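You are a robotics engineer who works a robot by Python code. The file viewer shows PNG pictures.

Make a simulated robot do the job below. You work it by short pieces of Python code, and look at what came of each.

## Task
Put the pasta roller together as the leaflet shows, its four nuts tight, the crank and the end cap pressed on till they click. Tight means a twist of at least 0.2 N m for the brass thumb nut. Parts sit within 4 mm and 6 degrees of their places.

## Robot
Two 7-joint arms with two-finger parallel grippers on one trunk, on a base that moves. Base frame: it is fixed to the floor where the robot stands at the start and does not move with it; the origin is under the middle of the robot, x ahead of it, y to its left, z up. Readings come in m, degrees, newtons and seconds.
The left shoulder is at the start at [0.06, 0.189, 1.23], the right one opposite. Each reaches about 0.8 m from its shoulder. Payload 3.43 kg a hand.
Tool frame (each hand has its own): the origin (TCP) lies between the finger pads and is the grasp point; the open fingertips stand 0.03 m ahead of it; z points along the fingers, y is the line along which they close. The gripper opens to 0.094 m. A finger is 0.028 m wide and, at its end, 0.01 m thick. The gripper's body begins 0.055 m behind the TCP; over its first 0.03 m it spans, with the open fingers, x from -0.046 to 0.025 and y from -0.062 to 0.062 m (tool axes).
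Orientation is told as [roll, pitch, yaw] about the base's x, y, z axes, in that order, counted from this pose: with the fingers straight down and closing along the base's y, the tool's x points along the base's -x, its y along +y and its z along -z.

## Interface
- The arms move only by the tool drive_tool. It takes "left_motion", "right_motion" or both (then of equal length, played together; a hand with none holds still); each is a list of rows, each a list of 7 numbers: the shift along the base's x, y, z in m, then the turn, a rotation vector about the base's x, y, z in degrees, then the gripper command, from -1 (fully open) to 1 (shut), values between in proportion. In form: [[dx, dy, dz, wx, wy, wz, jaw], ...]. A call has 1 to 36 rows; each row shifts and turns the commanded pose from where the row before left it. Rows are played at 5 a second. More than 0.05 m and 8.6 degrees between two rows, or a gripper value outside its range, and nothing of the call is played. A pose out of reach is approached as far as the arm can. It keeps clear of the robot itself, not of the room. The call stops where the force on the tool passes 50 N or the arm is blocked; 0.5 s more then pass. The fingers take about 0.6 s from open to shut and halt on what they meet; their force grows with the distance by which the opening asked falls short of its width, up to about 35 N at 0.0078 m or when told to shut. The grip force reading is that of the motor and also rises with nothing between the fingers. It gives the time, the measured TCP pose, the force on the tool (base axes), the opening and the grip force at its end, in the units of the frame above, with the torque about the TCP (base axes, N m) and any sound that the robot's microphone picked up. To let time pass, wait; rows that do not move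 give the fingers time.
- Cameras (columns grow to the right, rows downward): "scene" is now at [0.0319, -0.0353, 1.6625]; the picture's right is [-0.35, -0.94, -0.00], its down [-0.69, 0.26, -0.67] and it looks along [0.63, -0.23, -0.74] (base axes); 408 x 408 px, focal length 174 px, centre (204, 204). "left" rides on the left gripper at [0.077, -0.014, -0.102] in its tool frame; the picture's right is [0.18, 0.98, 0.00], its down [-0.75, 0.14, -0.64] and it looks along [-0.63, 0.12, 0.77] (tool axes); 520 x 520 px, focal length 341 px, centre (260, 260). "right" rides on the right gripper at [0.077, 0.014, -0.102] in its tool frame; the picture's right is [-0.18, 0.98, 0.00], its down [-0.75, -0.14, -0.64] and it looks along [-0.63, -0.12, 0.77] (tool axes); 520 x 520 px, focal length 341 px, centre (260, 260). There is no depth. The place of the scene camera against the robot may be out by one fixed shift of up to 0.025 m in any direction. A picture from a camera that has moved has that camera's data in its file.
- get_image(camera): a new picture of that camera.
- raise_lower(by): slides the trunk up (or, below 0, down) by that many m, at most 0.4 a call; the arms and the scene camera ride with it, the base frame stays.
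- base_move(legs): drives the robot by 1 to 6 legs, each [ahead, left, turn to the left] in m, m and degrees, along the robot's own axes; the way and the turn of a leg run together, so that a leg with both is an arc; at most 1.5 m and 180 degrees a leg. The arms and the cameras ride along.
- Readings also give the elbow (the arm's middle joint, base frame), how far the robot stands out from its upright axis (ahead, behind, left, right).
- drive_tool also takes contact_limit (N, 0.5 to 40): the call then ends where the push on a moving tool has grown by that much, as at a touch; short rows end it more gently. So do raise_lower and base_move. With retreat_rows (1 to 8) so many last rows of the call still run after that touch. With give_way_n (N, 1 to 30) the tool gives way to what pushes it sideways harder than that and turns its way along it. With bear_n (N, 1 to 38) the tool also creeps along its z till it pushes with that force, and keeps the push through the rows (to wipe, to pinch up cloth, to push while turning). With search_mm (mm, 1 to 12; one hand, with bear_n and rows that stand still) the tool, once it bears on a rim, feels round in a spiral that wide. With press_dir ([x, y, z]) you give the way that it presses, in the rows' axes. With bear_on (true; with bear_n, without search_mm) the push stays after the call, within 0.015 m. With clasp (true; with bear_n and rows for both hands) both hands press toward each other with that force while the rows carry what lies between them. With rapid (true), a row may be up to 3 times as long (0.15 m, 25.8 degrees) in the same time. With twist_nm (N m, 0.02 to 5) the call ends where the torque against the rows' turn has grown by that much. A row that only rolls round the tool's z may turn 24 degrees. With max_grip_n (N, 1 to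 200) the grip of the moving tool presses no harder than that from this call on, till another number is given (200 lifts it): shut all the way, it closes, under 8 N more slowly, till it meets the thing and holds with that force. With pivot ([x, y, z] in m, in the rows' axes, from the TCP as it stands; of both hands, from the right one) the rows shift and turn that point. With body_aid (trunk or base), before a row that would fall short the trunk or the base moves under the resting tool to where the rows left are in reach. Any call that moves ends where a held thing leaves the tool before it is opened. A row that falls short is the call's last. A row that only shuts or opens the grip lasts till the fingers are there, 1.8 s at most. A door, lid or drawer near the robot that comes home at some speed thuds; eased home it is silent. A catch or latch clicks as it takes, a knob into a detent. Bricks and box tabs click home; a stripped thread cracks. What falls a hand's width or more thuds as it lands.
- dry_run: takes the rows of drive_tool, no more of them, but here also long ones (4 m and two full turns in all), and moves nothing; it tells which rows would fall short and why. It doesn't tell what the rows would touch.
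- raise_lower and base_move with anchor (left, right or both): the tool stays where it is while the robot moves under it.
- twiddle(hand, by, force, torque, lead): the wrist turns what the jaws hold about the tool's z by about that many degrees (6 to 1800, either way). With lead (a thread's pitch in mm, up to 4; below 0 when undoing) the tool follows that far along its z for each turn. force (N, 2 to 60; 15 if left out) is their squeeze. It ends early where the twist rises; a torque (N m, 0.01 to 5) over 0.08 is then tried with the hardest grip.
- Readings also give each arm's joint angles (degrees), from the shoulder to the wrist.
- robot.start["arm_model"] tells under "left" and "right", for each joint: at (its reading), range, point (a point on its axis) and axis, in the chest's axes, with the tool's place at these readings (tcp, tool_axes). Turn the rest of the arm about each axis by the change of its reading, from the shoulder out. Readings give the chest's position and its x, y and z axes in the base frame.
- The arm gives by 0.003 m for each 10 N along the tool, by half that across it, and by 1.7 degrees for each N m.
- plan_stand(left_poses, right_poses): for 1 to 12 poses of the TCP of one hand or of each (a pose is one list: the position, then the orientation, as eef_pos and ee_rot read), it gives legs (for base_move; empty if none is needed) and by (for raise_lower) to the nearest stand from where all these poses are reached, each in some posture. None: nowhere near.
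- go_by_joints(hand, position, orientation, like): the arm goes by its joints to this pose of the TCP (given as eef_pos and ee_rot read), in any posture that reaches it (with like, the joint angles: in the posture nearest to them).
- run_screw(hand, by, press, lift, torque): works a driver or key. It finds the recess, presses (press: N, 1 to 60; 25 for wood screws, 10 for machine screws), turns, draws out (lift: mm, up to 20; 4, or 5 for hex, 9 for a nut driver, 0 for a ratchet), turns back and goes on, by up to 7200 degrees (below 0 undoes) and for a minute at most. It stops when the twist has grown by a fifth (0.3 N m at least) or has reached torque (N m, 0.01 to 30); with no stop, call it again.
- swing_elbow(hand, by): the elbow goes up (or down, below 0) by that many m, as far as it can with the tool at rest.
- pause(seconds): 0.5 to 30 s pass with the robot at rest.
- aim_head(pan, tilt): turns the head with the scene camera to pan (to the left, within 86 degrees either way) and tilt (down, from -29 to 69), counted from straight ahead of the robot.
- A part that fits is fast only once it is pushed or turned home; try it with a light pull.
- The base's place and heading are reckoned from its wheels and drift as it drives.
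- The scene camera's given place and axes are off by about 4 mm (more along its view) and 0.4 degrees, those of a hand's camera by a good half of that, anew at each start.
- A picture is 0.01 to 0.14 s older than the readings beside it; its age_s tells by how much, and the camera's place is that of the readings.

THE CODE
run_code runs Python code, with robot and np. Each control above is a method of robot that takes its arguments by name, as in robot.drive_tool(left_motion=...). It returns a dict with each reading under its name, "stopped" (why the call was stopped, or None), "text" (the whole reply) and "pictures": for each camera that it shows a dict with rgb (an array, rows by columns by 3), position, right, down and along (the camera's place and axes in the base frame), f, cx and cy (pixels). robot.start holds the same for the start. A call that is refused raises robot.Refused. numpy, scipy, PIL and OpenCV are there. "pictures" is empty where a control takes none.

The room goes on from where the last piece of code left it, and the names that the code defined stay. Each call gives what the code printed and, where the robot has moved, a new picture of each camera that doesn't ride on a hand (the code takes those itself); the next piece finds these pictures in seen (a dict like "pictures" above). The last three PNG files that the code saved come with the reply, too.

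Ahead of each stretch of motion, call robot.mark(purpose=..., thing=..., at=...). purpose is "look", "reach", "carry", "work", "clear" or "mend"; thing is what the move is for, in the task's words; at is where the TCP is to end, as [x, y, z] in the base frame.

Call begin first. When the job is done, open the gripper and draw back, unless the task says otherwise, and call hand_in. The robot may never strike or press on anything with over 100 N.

Request:
begin()

```text
The code runs in /workdir/runs/start0.
time_s: 0.0
left_eef_pos: [0.3452, -0.0591, 1.1462]
left_ee_rot: [0.1, 0.0, 0.0]
left_contact_force: [0.3, 0.0, 0.4]
left_wrist_torque: [-0.01, 0.0, -0.02]
left_finger_gap: 0.0939
left_gripper_force: 0.0
left_joint angles: [-40.9, 19.5, 6.1, 106.6, 0.0, 47.9, 40.9]
left_elbow: [0.1728, 0.0876, 1.5061]
right_eef_pos: [0.2515, -0.3684, 1.2093]
right_ee_rot: [0.1, 0.0, 0.0]
right_contact_force: [0.3, 0.8, 0.3]
right_wrist_torque: [-0.01, 0.02, 0.03]
right_finger_gap: 0.094
right_gripper_force: 0.0
right_joint angles: [43.1, -7.2, 9.7, 123.3, 0.0, 54.2, -43.1]
right_elbow: [0.0762, -0.204, 1.5463]
trunk travel left (down, up): [-0.802, 0.188]
robot x, y, heading: [-0.0017, 0.0008, -0.3]
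stands out: [0.4, 0.23, 0.28, 0.431]
chest position: [0.0006, -0.0008, 1.2301]
chest axes: [[1.0, 0.0, -0.0007], [0.0, 1.0, 0.001], [0.0007, -0.001, 1.0]]
head pan, tilt: [-20.3, 47.6]
at 0 s; pictures: scene
```

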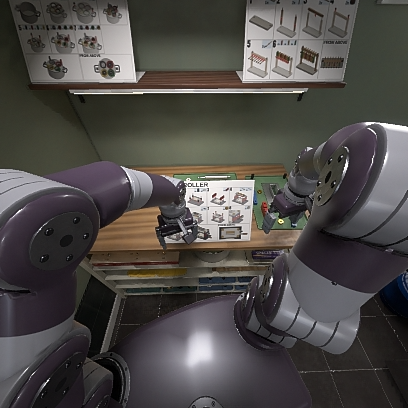

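```python
from PIL import Image
import json
def save(p,name,scale=1):
    im=Image.fromarray(np.asarray(p['rgb']).astype(np.uint8))
    if scale!=1: im=im.resize((int(im.width*scale),int(im.height*scale)),Image.LANCZOS)
    im.save(name)
P={}
for c in ['scene','left','right']:
    r=robot.get_image(camera=c)
    P[c]=r['pictures'][c]
    print(c,{k:v for k,v in P[c].items() if k!='rgb'})
    save(P[c],c+'.png',3 if c=='scene' else 2)
print(robot.start.keys())
print(robot.start['arm_model'])
print(r['text'])
```

```text
scene {'position': array([ 0.0319, -0.0353,  1.6625]), 'right': array([-3.466e-01, -9.380e-01, -7.000e-04]), 'down': array([-0.6932,  0.2567, -0.6735]), 'along': array([ 0.6319, -0.2329, -0.7392]), 'f': 173.8, 'cx': 204.0, 'cy': 204.0, 'age_s': 0.034}
left {'position': array([ 0.2694, -0.0728,  1.2484]), 'right': array([-0.1848,  0.9828,  0.0016]), 'down': array([0.754 , 0.1407, 0.6416]), 'along': array([ 0.6304,  0.1199, -0.767 ]), 'f': 340.6, 'cx': 260.0, 'cy': 260.0, 'age_s': 0.017}
right {'position': array([ 0.174 , -0.3535,  1.3113]), 'right': array([ 1.848e-01,  9.828e-01, -4.000e-04]), 'down': array([ 0.7533, -0.1414,  0.6423]), 'along': array([ 0.6312, -0.119 , -0.7665]), 'f': 340.6, 'cx': 260.0, 'cy': 260.0, 'age_s': 0.043}
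dict_keys(['stopped', 'text', 'time_s', 'left_eef_pos', 'left_ee_rot', 'left_contact_force', 'left_wrist_torque', 'left_finger_gap', 'left_gripper_force', 'left_joint angles', 'left_elbow', 'right_eef_pos', 'right_ee_rot', 'right_contact_force', 'right_wrist_torque', 'right_finger_gap', 'right_gripper_force', 'right_joint angles', 'right_elbow', 'trunk travel left (down, up)', 'robot x, y, heading', 'stands out', 'chest position', 'chest axes', 'head pan, tilt', 'pictures', 'arm_model'])
{'left': {'at': [-40.91, 19.48, 6.06, 106.6, -0.01, 47.86, 40.91], 'range': [[-129.0, 129.0], [-18.0, 155.0], [-26.0, 95.0], [2.0, 147.0], [-164.0, 164.0], [-115.0, 55.0], [-172.0, 172.0]], 'point': [[0.0593, 0.19, -0.0998], [0.0592, 0.1901, 0.0002], [0.0991, 0.1556, 0.15], [0.1744, 0.0904, 0.2784], [0.2405, 0.0331, 0.2461], [0.3437, -0.0564, 0.1229], [0.3437, -0.0564, 0.0529]], 'axis': [[-0.0007, 0.001, 1.0], [0.6549, 0.7557, -0.0003], [0.6549, 0.7557, -0.0003], [0.6549, 0.7557, -0.0003], [-0.5608, 0.4863, 0.6701], [0.6549, 0.7557, -0.0003], [-0.0007, 0.001, 1.0]], 'slides': [False, False, False, False, False, False, False], 'tcp': [0.3438, -0.0566, -0.0821], 'tool_axes': [[-1.0, 0.0001, -0.0007], [0.0001, 1.0, -0.001], [0.0007, -0.001, -1.0]]}, 'right': {'at': [43.13, -7.2, 9.69, 123.28, -0.01, 54.23, -43.13], 'range': [[-129.0, 129.0], [-18.0, 155.0], [-26.0, 95.0], [2.0, 147.0], [-164.0, 164.0], [-115.0, 55.0], [-172.0, 172.0]], 'point': [[0.0593, -0.1877, -0.0994], [0.0592, -0.1876, 0.0006], [0.0446, -0.1738, 0.1581], [0.0748, -0.2021, 0.3153], [0.1409, -0.264, 0.2929], [0.2498, -0.3661, 0.1856], [0.2499, -0.3662, 0.1156]], 'axis': [[0.0007, -0.001, -1.0], [0.6837, 0.7298, -0.0003], [0.6837, 0.7298, -0.0003], [0.6837, 0.7298, -0.0003], [0.5925, -0.5553, -0.5836], [0.6836, 0.7298, -0.0004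], [0.0006, -0.001, -1.0]], 'slides': [False, False, False, False, False, False, False], 'tcp': [0.2499, -0.3663, -0.0194], 'tool_axes': [[-1.0, 0.0, -0.0006], [0.0, 1.0, -0.001], [0.0006, -0.001, -1.0]]}}
taken
at 0 s; pictures: scene.png, left.png, right.png
```

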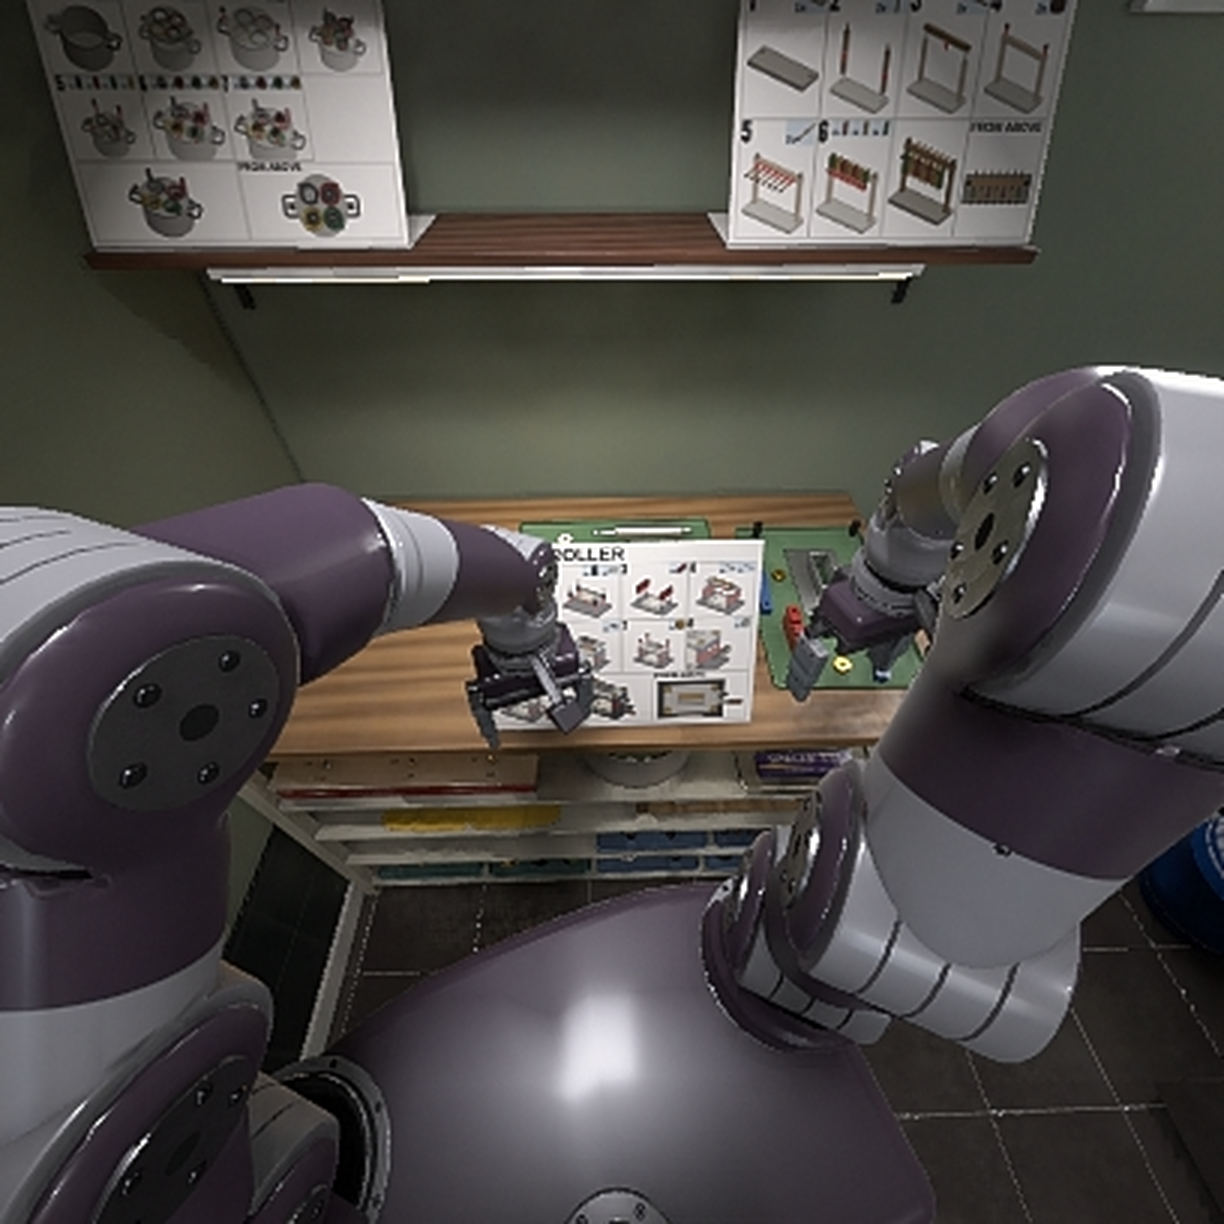

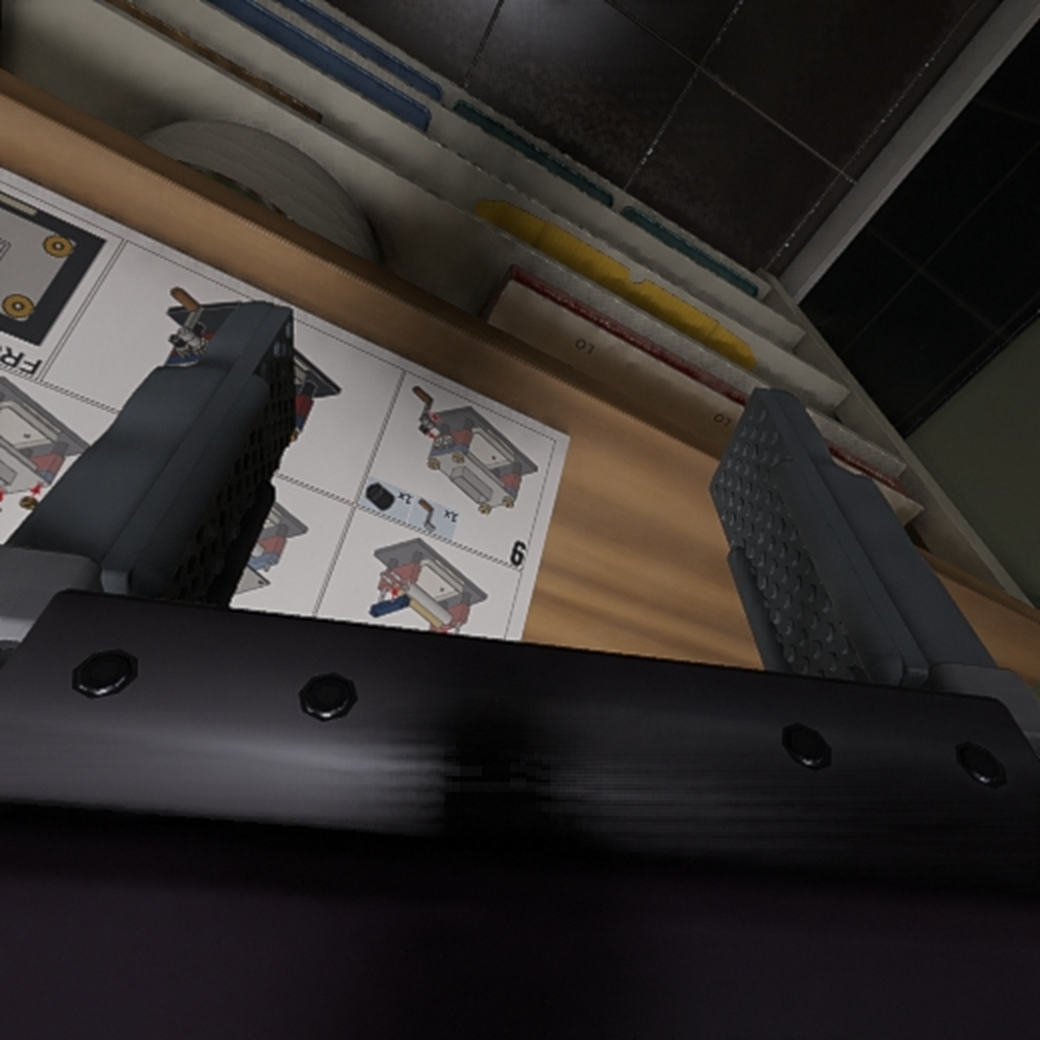

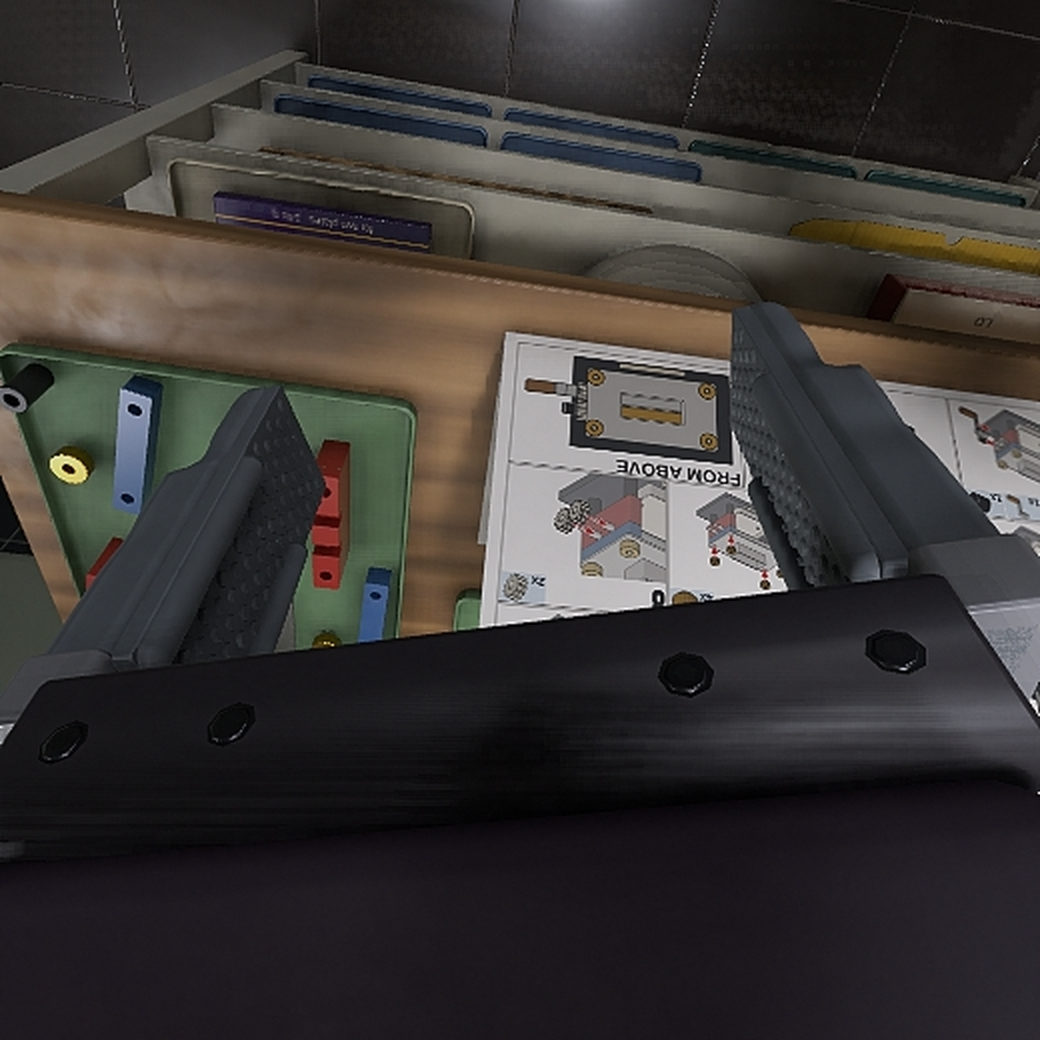

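```python
import cv2
from scipy.spatial.transform import Rotation as Rot
def ray(p,u,v):
    d=np.array(p['along'])+np.array(p['right'])*(u-p['cx'])/p['f']+np.array(p['down'])*(v-p['cy'])/p['f']
    return np.array(p['position']),d/np.linalg.norm(d)
def onz(p,u,v,z):
    o,d=ray(p,u,v); return o+d*(z-o[2])/d[2]
def proj(p,X):
    X=np.asarray(X,float)-np.array(p['position'])
    z=X@np.array(p['along'])
    return np.stack([p['cx']+p['f']*(X@np.array(p['right']))/z,p['cy']+p['f']*(X@np.array(p['down']))/z],-1)
def tri(*obs):
    A=np.zeros((3,3));b=np.zeros(3);rs=[]
    for p,u,v in obs:
        o,d=ray(p,u,v);M=np.eye(3)-np.outer(d,d);A+=M;b+=M@o;rs.append((o,M))
    X=np.linalg.solve(A,b)
    return X,[round(float(np.linalg.norm(M@(X-o))),4) for o,M in rs]
np.set_printoptions(precision=4,suppress=True,linewidth=150)
S,L,R=P['scene'],P['left'],P['right']
print('leaf BR',tri((S,751/3,722/3),(R,506/2,332/2)))
print('leaf BL',tri((S,497/3,728/3),(L,570/2,435/2)))
print('nut',tri((S,842/3,664/3),(R,68/2,466/2)))
print('tray corner',tri((S,773/3,686/3),(R,414/2,402/2)))
def crop(p,box,scale,name):
    im=Image.fromarray(np.asarray(p['rgb']).astype(np.uint8)).crop(box)
    im=im.resize((int(im.width*scale),int(im.height*scale)),Image.BICUBIC); im.save(name)
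crop(S,(150,155,320,255),7,'a.png')
```

```text
leaf BR (array([ 0.3557, -0.3953,  0.9196]), [0.007, 0.007])
leaf BL (array([ 0.4617, -0.011 ,  0.955 ]), [0.0095, 0.0095])
nut (array([ 0.0336, -0.0749,  1.6116]), [0.0226, 0.0226])
tray corner (array([ 0.4032, -0.4692,  0.9098]), [0.0118, 0.0118])
at 0 s; pictures: a.png
```

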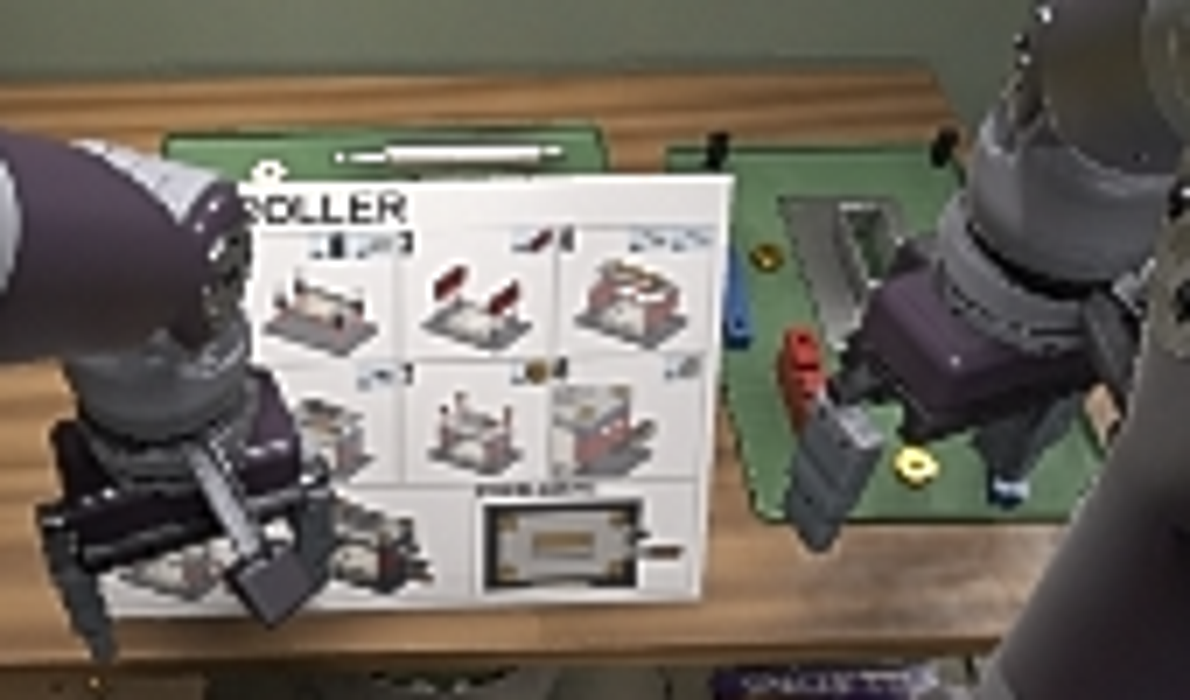

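```python
for n,(u,v) in dict(frontL=(265,757),frontR=(880,738),backR=(848,491),backL=(370,498),tray2BL=(520,523),tray2BR=(709,520),tray1FL=(773,686),tray1BL=(737,528),tray1BR=(862,525),leafTR=(762,540),leafBR=(751,722),leafBL=(497,728)).items():
    print(n,onz(S,u/3,v/3,0.91))
for n,(u,v) in dict(frontR=(0,205),frontL=(1040,350),tray1FL=(414,402),tray1FR=(8,345),leafBR=(506,332),leafR=(481,620)).items():
    print(n,onz(R,u/2,v/2,0.91))
for n,(u,v) in dict(frontR=(0,85),frontL=(1040,615),leafBL=(570,435),leafL=(523,638)).items():
    print(n,onz(L,u/2,v/2,0.91))
def rect(p,z,x0,x1,y0,y1,res,name,ang=0):
    # top view: up = +x', left = +y'
    H=int((x1-x0)/res);W=int((y1-y0)/res)
    xs=x1-(np.arange(H)+.5)*res; ys=y1-(np.arange(W)+.5)*res
    X,Y=np.meshgrid(xs,ys,indexing='ij')
    c,s=np.cos(np.radians(ang)),np.sin(np.radians(ang))
    pts=np.stack([c*X-s*Y,s*X+c*Y,np.full_like(X,z)],-1)
    uv=proj(p,pts.reshape(-1,3)).reshape(H,W,2).astype(np.float32)-0.5
    im=cv2.remap(np.asarray(p['rgb']).astype(np.uint8),uv[...,0],uv[...,1],cv2.INTER_CUBIC)
    Image.fromarray(im).save(name); return im
rect(S,0.91,0.1,1.1,-1.0,0.5,0.00125,'a.png');rect(R,0.91,0.1,1.1,-1.0,0.5,0.00125,'b.png');
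```

```text
frontL [0.5762 0.3407 0.91  ]
frontR [ 0.2706 -0.5799  0.91  ]
backR [ 0.8524 -0.9605  0.91  ]
backL [1.233  0.1508 0.91  ]
tray2BL [ 1.0102 -0.1694  0.91  ]
tray2BR [ 0.8684 -0.5843  0.91  ]
tray1FL [ 0.4163 -0.4734  0.91  ]
tray1BL [ 0.8197 -0.6307  0.91  ]
tray1BR [ 0.7295 -0.9058  0.91  ]
leafTR [ 0.7629 -0.6618  0.91  ]
leafBR [ 0.3676 -0.4014  0.91  ]
leafBL [ 0.501 -0.009  0.91 ]
frontR [ 0.2275 -0.6569  0.91  ]
frontL [ 0.4269 -0.065   0.91  ]
tray1FL [ 0.3898 -0.4666  0.91  ]
tray1FR [ 0.3028 -0.7075  0.91  ]
leafBR [ 0.3524 -0.3961  0.91  ]
leafR [ 0.6105 -0.4705  0.91  ]
frontR [ 0.3527 -0.2797  0.91  ]
frontL [0.5669 0.3724 0.91  ]
leafBL [ 0.4783 -0.0031  0.91  ]
leafL [0.6616 0.0039 0.91  ]
at 0 s; pictures: a.png, b.png
```

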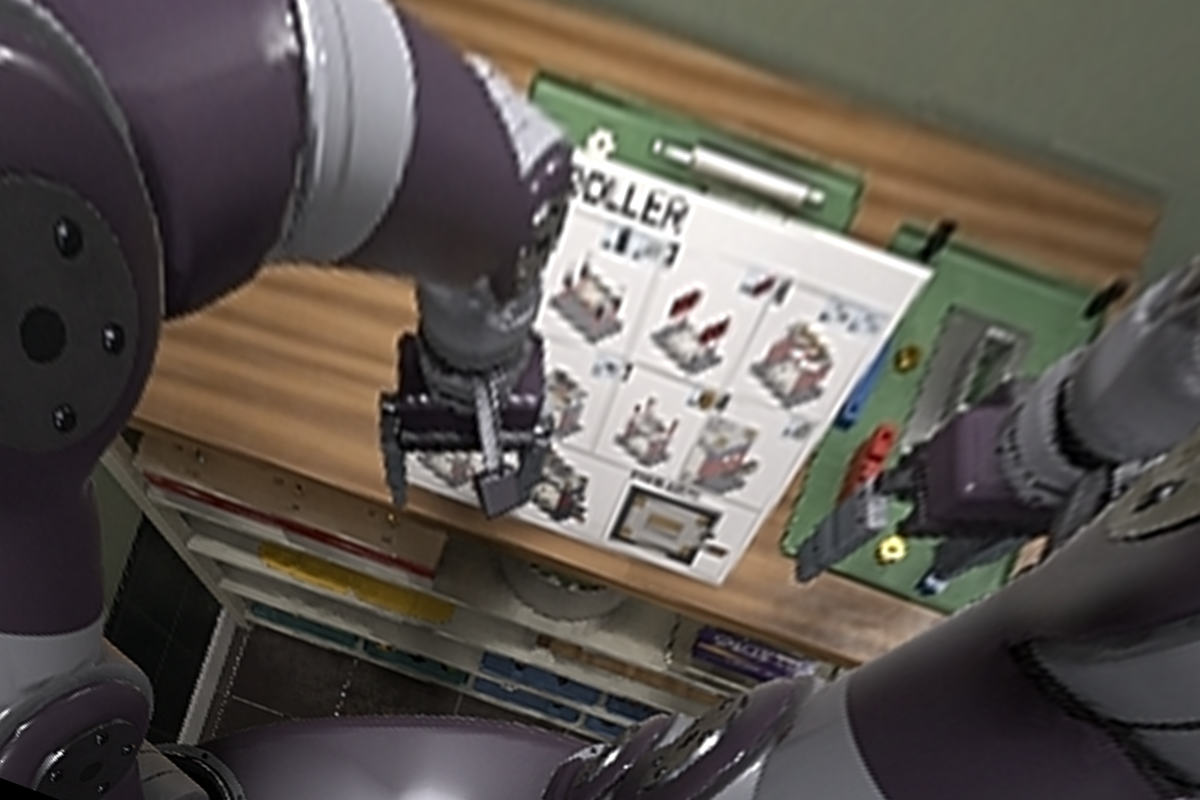

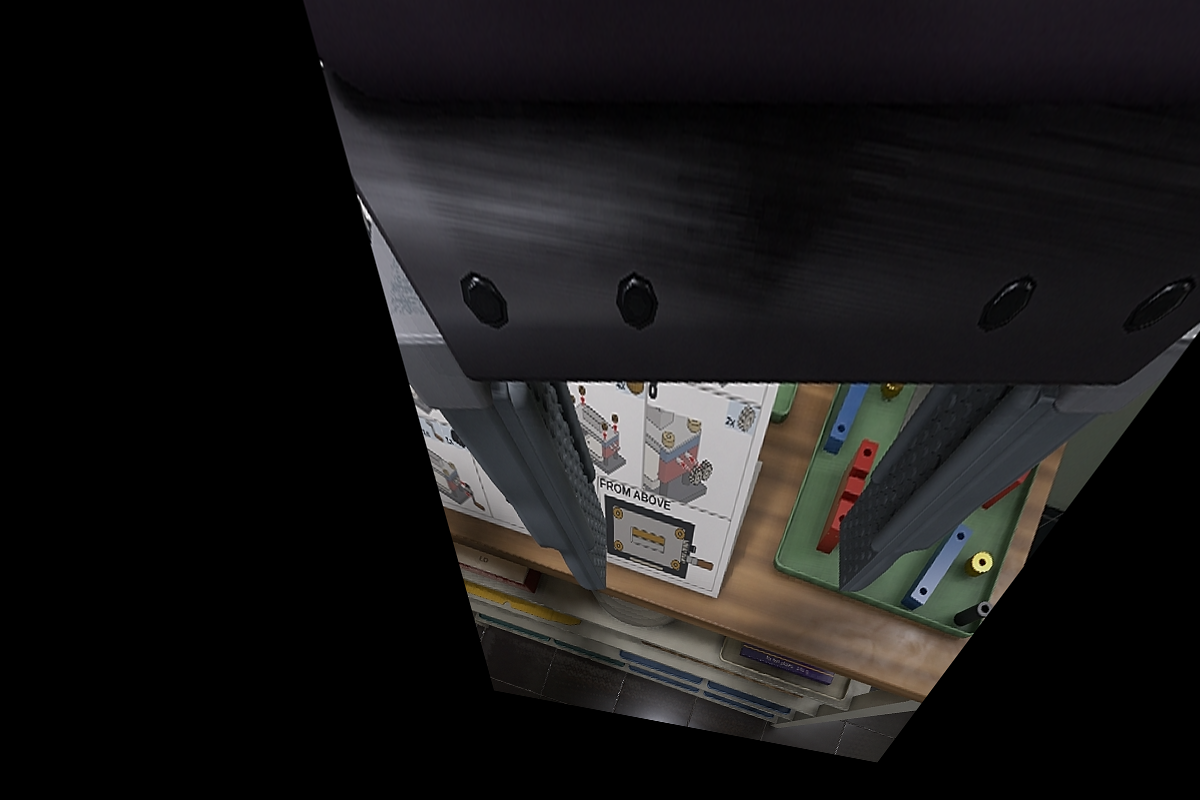

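```python
import time
R0=np.diag([-1.,1,-1])
def rpy2R(r): return Rot.from_euler('xyz',r,degrees=True).as_matrix()@R0
def R2rpy(M): return Rot.from_matrix(M@R0).as_euler('xyz',degrees=True)
def Rz(a): return Rot.from_euler('z',a,degrees=True).as_matrix()
def Ry(a): return Rot.from_euler('y',a,degrees=True).as_matrix()
def Rx(a): return Rot.from_euler('x',a,degrees=True).as_matrix()
ST=dict(robot.start); JAW={'left':-1.,'right':-1.}
def upd(r):
    for k,v in r.items():
        if k not in('pictures',): ST[k]=v
    return r
def pose(h): return np.array(ST[h+'_eef_pos'],float),rpy2R(ST[h+'_ee_rot'])
def jaw_of(gap): return float(np.clip(1-2*gap/0.094,-1,1))
def show(r=None,hs=('left','right')):
    r=r or ST
    print('t',r.get('time_s'),'stopped:',r.get('stopped'))
    for h in hs:
        print(' ',h,np.array(r[h+'_eef_pos']),np.array(r[h+'_ee_rot']),'F',r[h+'_contact_force'],'T',r[h+'_wrist_torque'],'gap',r[h+'_finger_gap'],'gf',r[h+'_gripper_force'],'q',r[h+'_joint angles'])
    for l in r.get('text','').split('\n'):
        if not any(l.startswith(s) for s in('left_','right_','time_s','trunk travel','robot x','stands out','chest ','head pan')): print('  >',l)
def path_rows(h,wps,step=0.04,astep=8.0,n=None,start=None,smooth=True):
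    """wps: list of (pos,R or None,jaw or None). Smooth rows through the waypoints."""
    p,M=start if start is not None else pose(h); j=JAW[h]
    ps=[p];Ms=[M];js=[j]
    for w in wps:
        ps.append(np.array(w[0],float) if w[0] is not None else ps[-1]);Ms.append(w[1] if len(w)>1 and w[1] is not None else Ms[-1]);js.append(w[2] if len(w)>2 and w[2] is not None else js[-1])
    rv=[Rot.from_matrix(Ms[i+1]@Ms[i].T).as_rotvec() for i in range(len(wps))]
    c=np.array([max(np.linalg.norm(ps[i+1]-ps[i])/step,np.degrees(np.linalg.norm(rv[i]))/astep,1e-3) for i in range(len(wps))])
    if n is None:
        k=np.maximum(1,np.ceil(c-1e-6)).astype(int)
    else:
        k=np.maximum(1,np.ceil(c-1e-6)).astype(int)
        while k.sum()<n: k[np.argmax(c/k)]+=1
    rows=[]
    for i in range(len(wps)):
        for a in range(k[i]):
            rows.append(list((ps[i+1]-ps[i])/k[i])+list(np.degrees(rv[i])/k[i])+[js[i]+(js[i+1]-js[i])*(a+1)/k[i]])
    return [[float(x) for x in r] for r in rows]
def go(left=None,right=None,dry=False,step=0.04,astep=8.0,hold=0,quiet=False,**kw):
    d={h:w for h,w in(('left',left),('right',right)) if w is not None}
    rows={h:path_rows(h,w,step,astep) for h,w in d.items()}
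    n=max(len(r) for r in rows.values())
    rows={h:path_rows(h,w,step,astep,n=n) for h,w in d.items()}
    for h in rows: rows[h]+= [[0,0,0,0,0,0,rows[h][-1][6]]]*hold
    n+=hold
    if dry:
        r=robot.dry_run(**{h+'_motion':v[:36] for h,v in rows.items()}); print(n,'rows;',r['text']); return r
    for a in range(0,n,36):
        r=upd(robot.drive_tool(**{h+'_motion':v[a:a+36] for h,v in rows.items()},**kw))
        for h in rows: JAW[h]=rows[h][min(a+35,n-1)][6]
        if r['stopped']: break
    if not quiet: show(r,list(d))
    return r
PICS={}
def snap(c,name=None,scale=2,rot=False,file=None):
    p=robot.get_image(camera=c)['pictures'][c]
    if c!='scene':
        p['tcp']=pose(c)
    if name: PICS[name]=p
    if scale:
        im=Image.fromarray(np.asarray(p['rgb']).astype(np.uint8))
        im=im.resize((im.width*scale,im.height*scale),Image.BICUBIC)
        if rot: im=im.rotate(180)
        im.save(file or (c+'.png'))
    return p
BA=-18.5
def b2w(x,y,z): return Rz(BA)@np.array([x,y,z])
def w2b(X): return Rz(-BA)@np.array(X)
# leaflet right edge
o,d=ray(R,481/2,620/2)
o1,d1=ray(S,751/3,722/3);_,d2=ray(S,762/3,540/3);nrm=np.cross(d1,d2)
X=o+d*((o1-o)@nrm)/(d@nrm);print(w2b(X),w2b(onz(R,253,166,0.91)))
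CAM={'left':np.array([0.077,-0.014,-0.102]),'right':np.array([0.077,0.014,-0.102])}
Ml=Rz(BA-10)@Ry(-33)@R0
pl=b2w(0.30,-0.03,1.24)-Ml@CAM['left'];print(pl,w2b(pl))
go(left=[(pl,Ml)],dry=True)
```

```text
[ 0.5628 -0.2626  1.0572] [ 0.4599 -0.2638  0.91  ]
[ 0.3872 -0.1687  1.1964] [ 0.4207 -0.0371  1.1964]
6 rows; every row is in reach
at 0 s; pictures: scene
```

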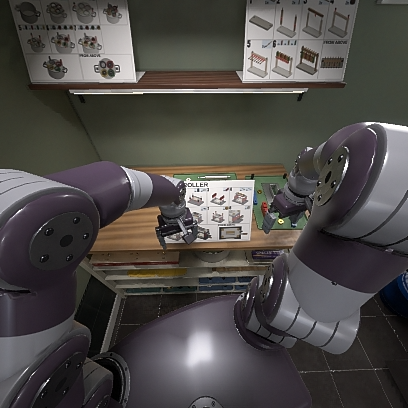

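```python
robot.mark(purpose='look',thing='leaflet',at=[float(x) for x in pl])
go(left=[(pl,Ml)])
p=snap('left','leaf1',2,rot=True)
```

```text
t 2.4 stopped: None
  left [ 0.3871 -0.1674  1.1973] [  0.  -32.8 -28.6] F [-0.2, -0.1, -0.2] T [0.02, 0.02, -0.02] gap 0.0939 gf 0.1 q [-53.0, 16.8, 8.3, 103.5, -32.9, 24.4, 51.3]
  > left joints allow a turn about the tool's z of: [220.0, -120.0]
at 2 s; pictures: scene, left.png
```

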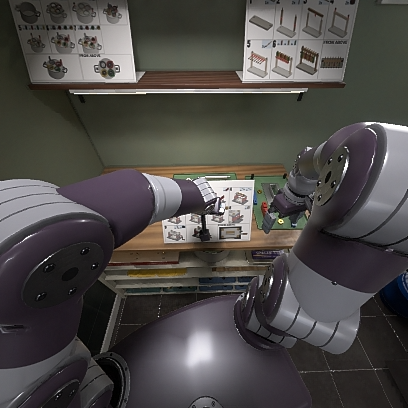

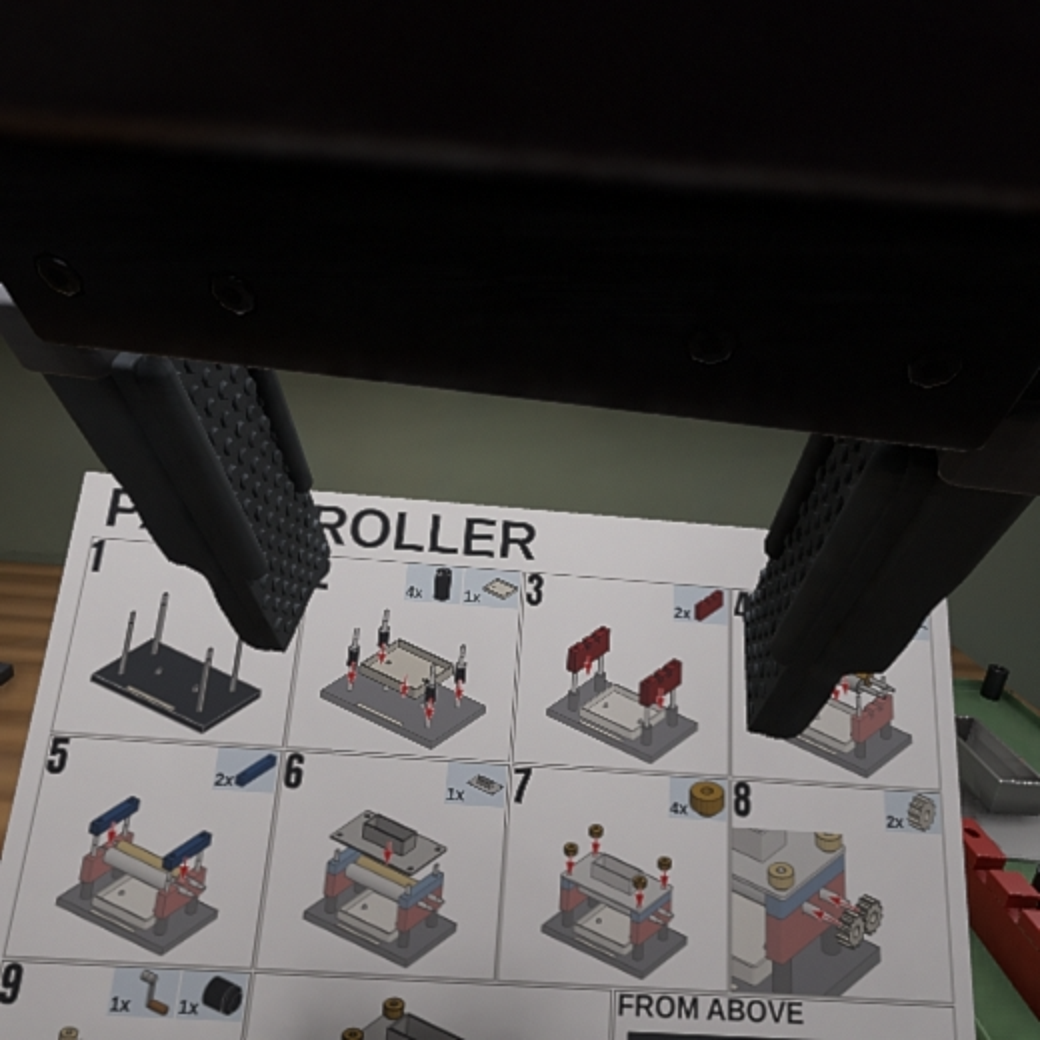

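```python
def snapavg(c,name=None,n=6):
    ps=[robot.get_image(camera=c)['pictures'][c] for i in range(n)]
    p=dict(ps[0]); p['rgb']=np.mean([np.asarray(q['rgb'],float) for q in ps],0)
    if c!='scene': p['tcp']=pose(c)
    if name: PICS[name]=p
    return p
def view(p,box=None,scale=2,name='a.png',rot=False,gain=1.0,gamma=1.0,grid=0,pts=None):
    a=np.asarray(p['rgb'],float)
    a=np.clip(255*(np.clip(a*gain,0,255)/255)**gamma,0,255).astype(np.uint8)
    box=box or (0,0,a.shape[1],a.shape[0])
    im=Image.fromarray(a).crop(box); im=im.resize((int(im.width*scale),int(im.height*scale)),Image.BICUBIC)
    from PIL import ImageDraw
    d=ImageDraw.Draw(im)
    if grid:
        for u in range((box[0]//grid+1)*grid,box[2],grid):
            d.line([((u-box[0])*scale,0),((u-box[0])*scale,8)],fill=(255,255,0));d.text(((u-box[0])*scale+2,8),str(u),fill=(255,255,0))
        for v in range((box[1]//grid+1)*grid,box[3],grid):
            d.line([(0,(v-box[1])*scale),(8,(v-box[1])*scale)],fill=(255,255,0));d.text((10,(v-box[1])*scale-4),str(v),fill=(255,255,0))
    if pts is not None:
        for X in pts:
            u,v=proj(p,X); x,y=(u-box[0])*scale,(v-box[1])*scale
            d.ellipse([x-1.5,y-1.5,x+1.5,y+1.5],fill=(255,0,255))
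    if rot: im=im.rotate(180)
    im.save(name)
p=snapavg('left','leaf1')
view(p,(250,140,500,250),6,'a.png',True,1.5)
view(p,(30,120,280,250),6,'b.png',True,1.5)
view(p,(30,0,520,150),3.5,'c.png',True,1.5)
```

```text
at 2 s; pictures: a.png, b.png, c.png
```

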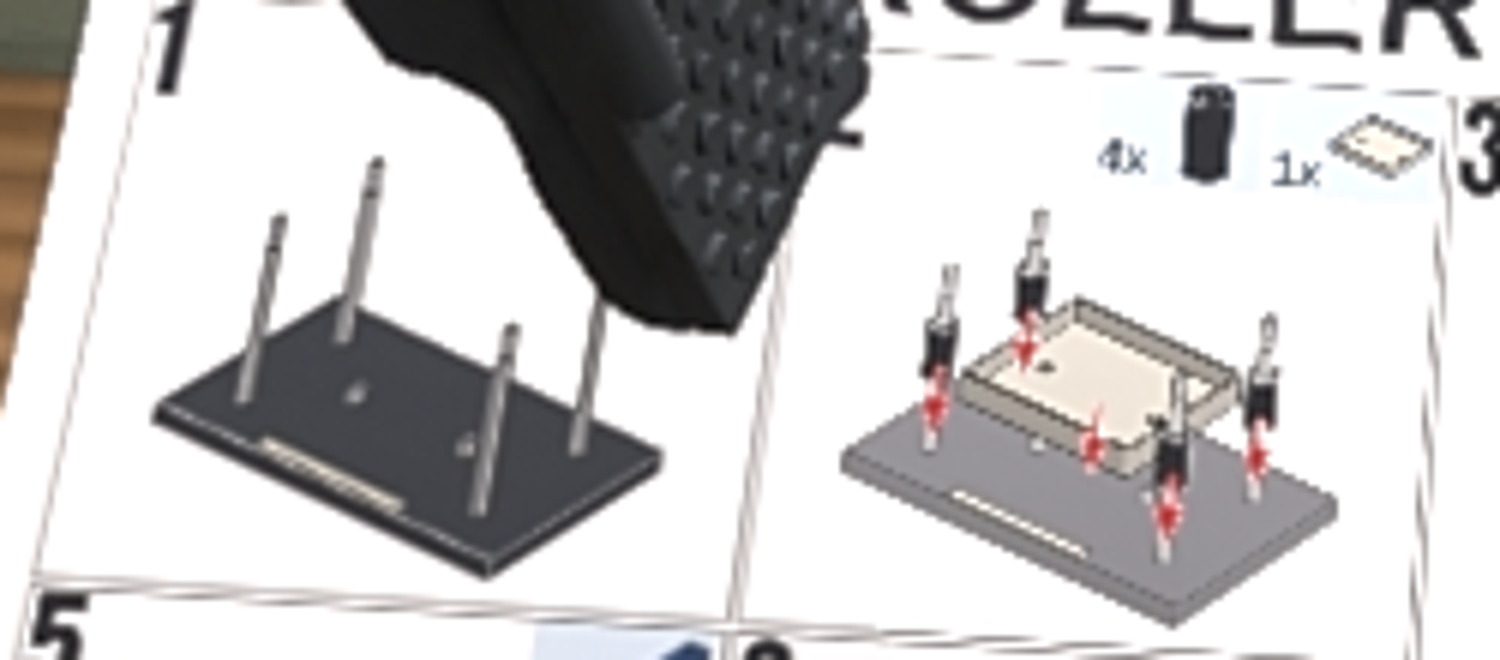

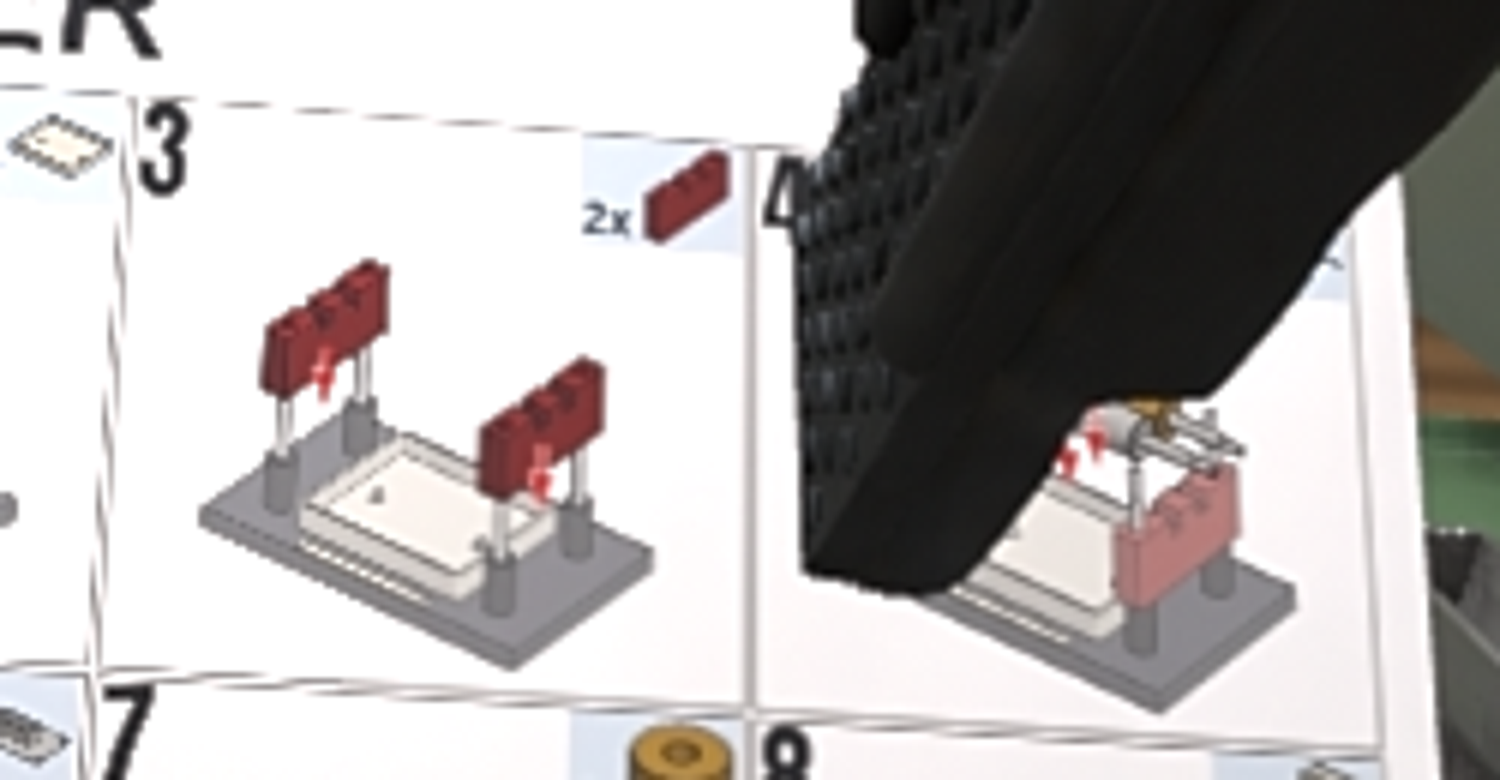

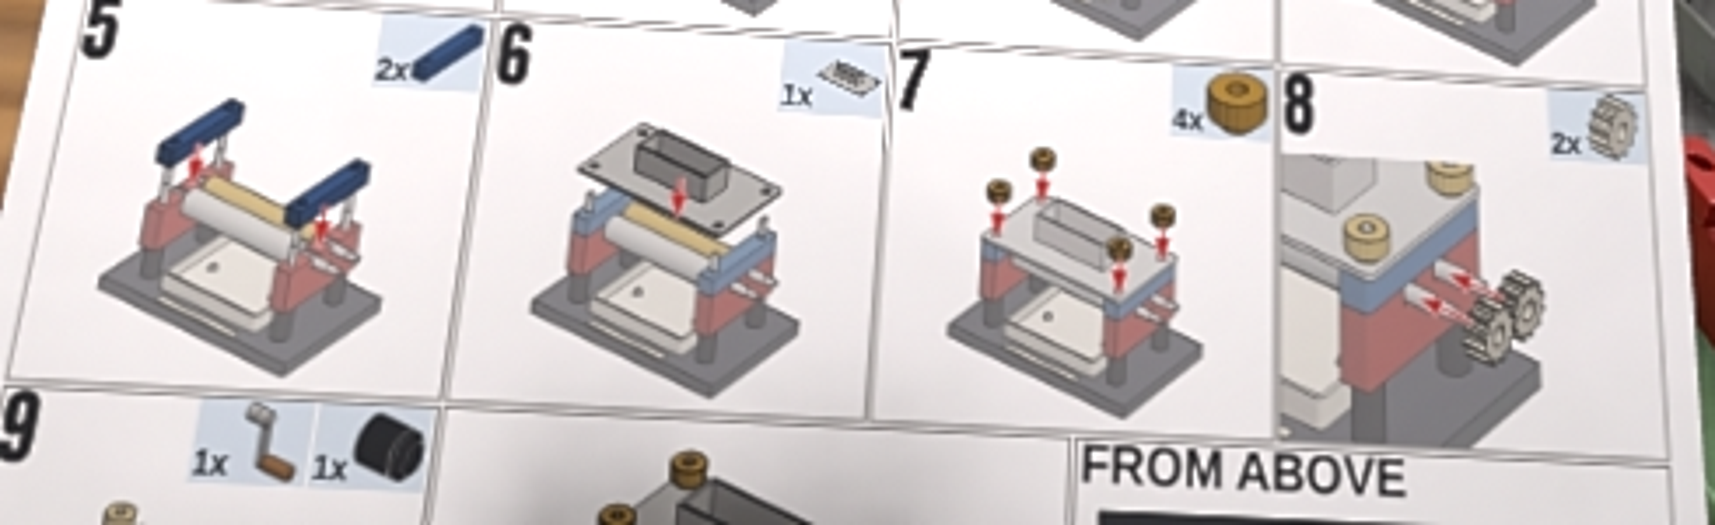

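```python
view(L,(60,120,300,330),5,'a.png',True,1.5)
view(R,(240,160,400,310),7,'b.png',True,1.5)
view(PICS['leaf1'],(440,130,520,280),7,'c.png',True,1.5)
```

```text
at 2 s; pictures: a.png, b.png, c.png
```

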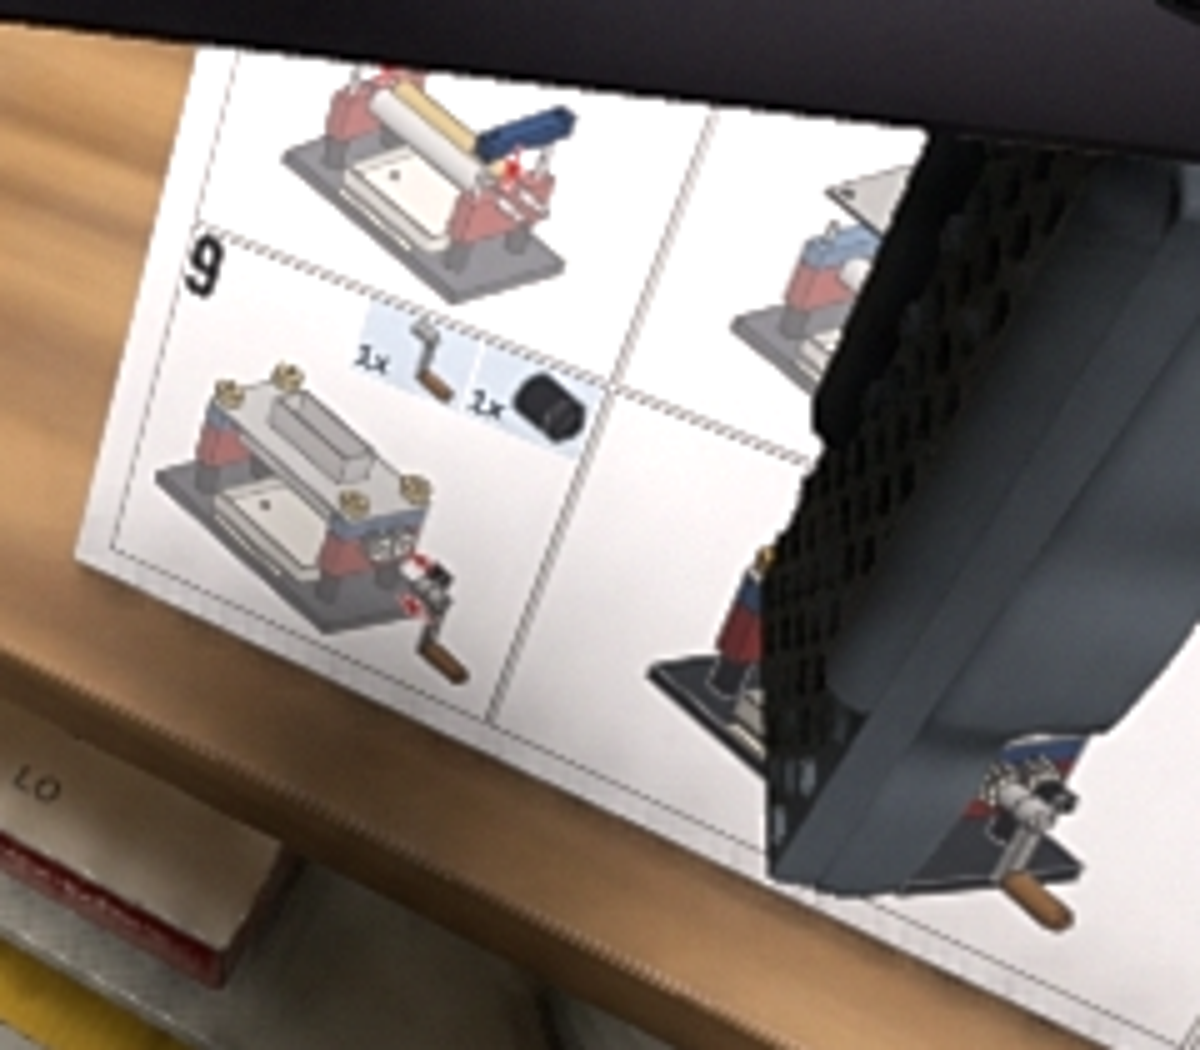

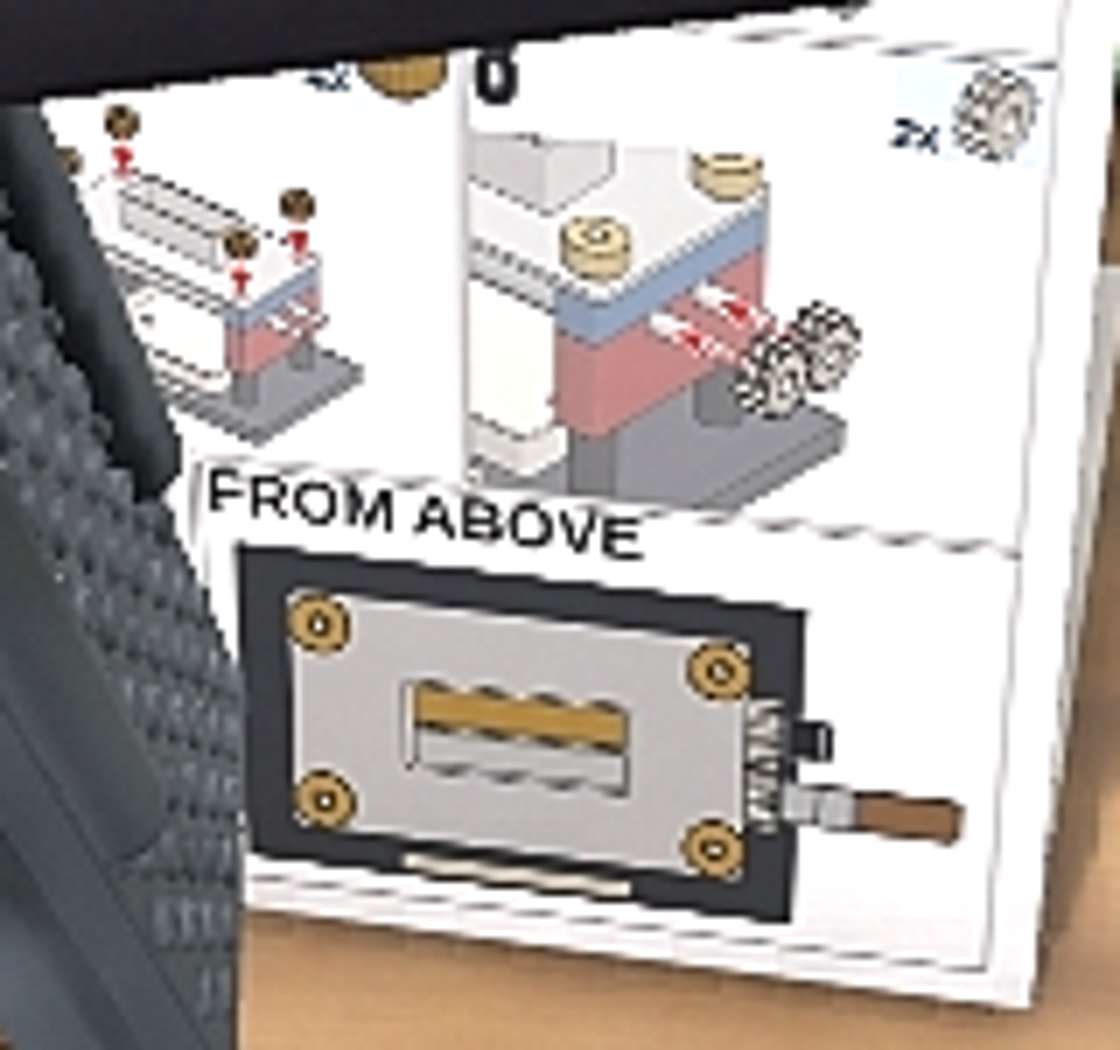

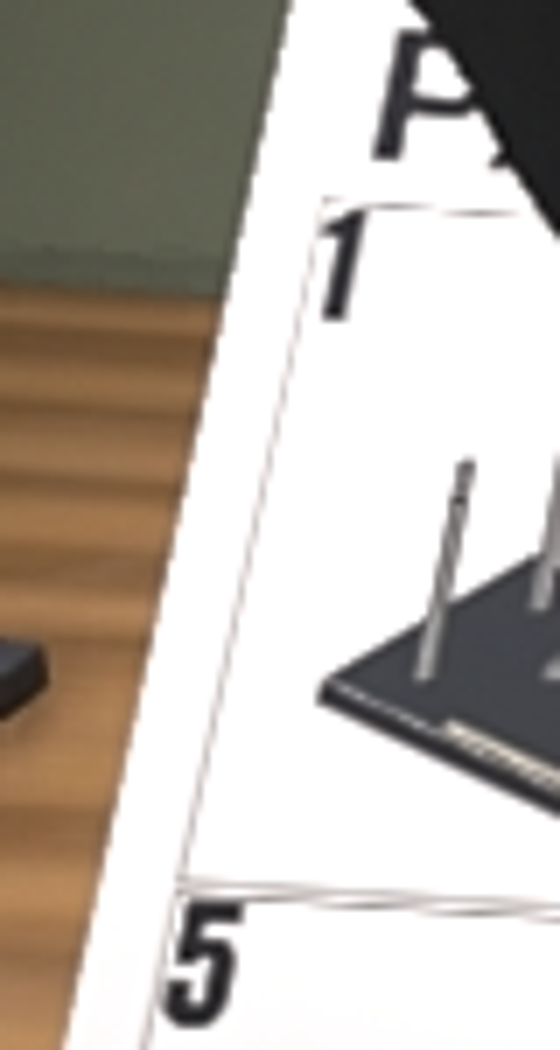

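```python
print(w2b(onz(PICS['leaf1'],513,186,0.92)))
Ml=Rz(BA-10)@Ry(-5)@R0
pl=b2w(0.52,0.36,1.32)-Ml@CAM['left'];print(pl,w2b(pl))
go(left=[(pl,Ml)],dry=True)
Mr=Rz(BA+10)@Ry(-8)@R0
pr=b2w(0.52,-0.46,1.33)-Mr@CAM['right'];print(pr,w2b(pr))
go(right=[(pr,Mr)],dry=True)
```

```text
[0.7986 0.3421 0.92  ]
[0.6893 0.1479 1.2251] [0.6067 0.3589 1.2251]
11 rows; left hand would fall short: row 7, 8, 9, 10, 11 (row 7: joint 6 at its end (1 is at the shoulder); short by 0.009 m and 1.0 degrees; no clear posture reaches the last pose from here; it does with the base 0.1 m ahead and 0.0 to the left and the trunk moved by 0.15; it does with the tool turned by [8.0, -29.0, 2.0] degrees about the base axes; with body_aid the robot looks for a place from which the rows are in reach)
[ 0.4346 -0.6284  1.2397] [ 0.6115 -0.4581  1.2397]
8 rows; right hand would fall short: row 2, 3, 4, 5, 6, 7, 8 (row 2: joint 6 at its end (1 is at the shoulder); short by 0.011 m and 0.0 degrees; no clear posture reaches the last pose from here; it does with the base 0.1 m ahead and 0.0 to the left and the trunk moved by 0.15; it does with the tool turned by [-29.0, 4.0, -4.0] degrees about the base axes; with body_aid the robot looks for a place from which the rows are in reach)
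at 2 s; pictures: scene
```

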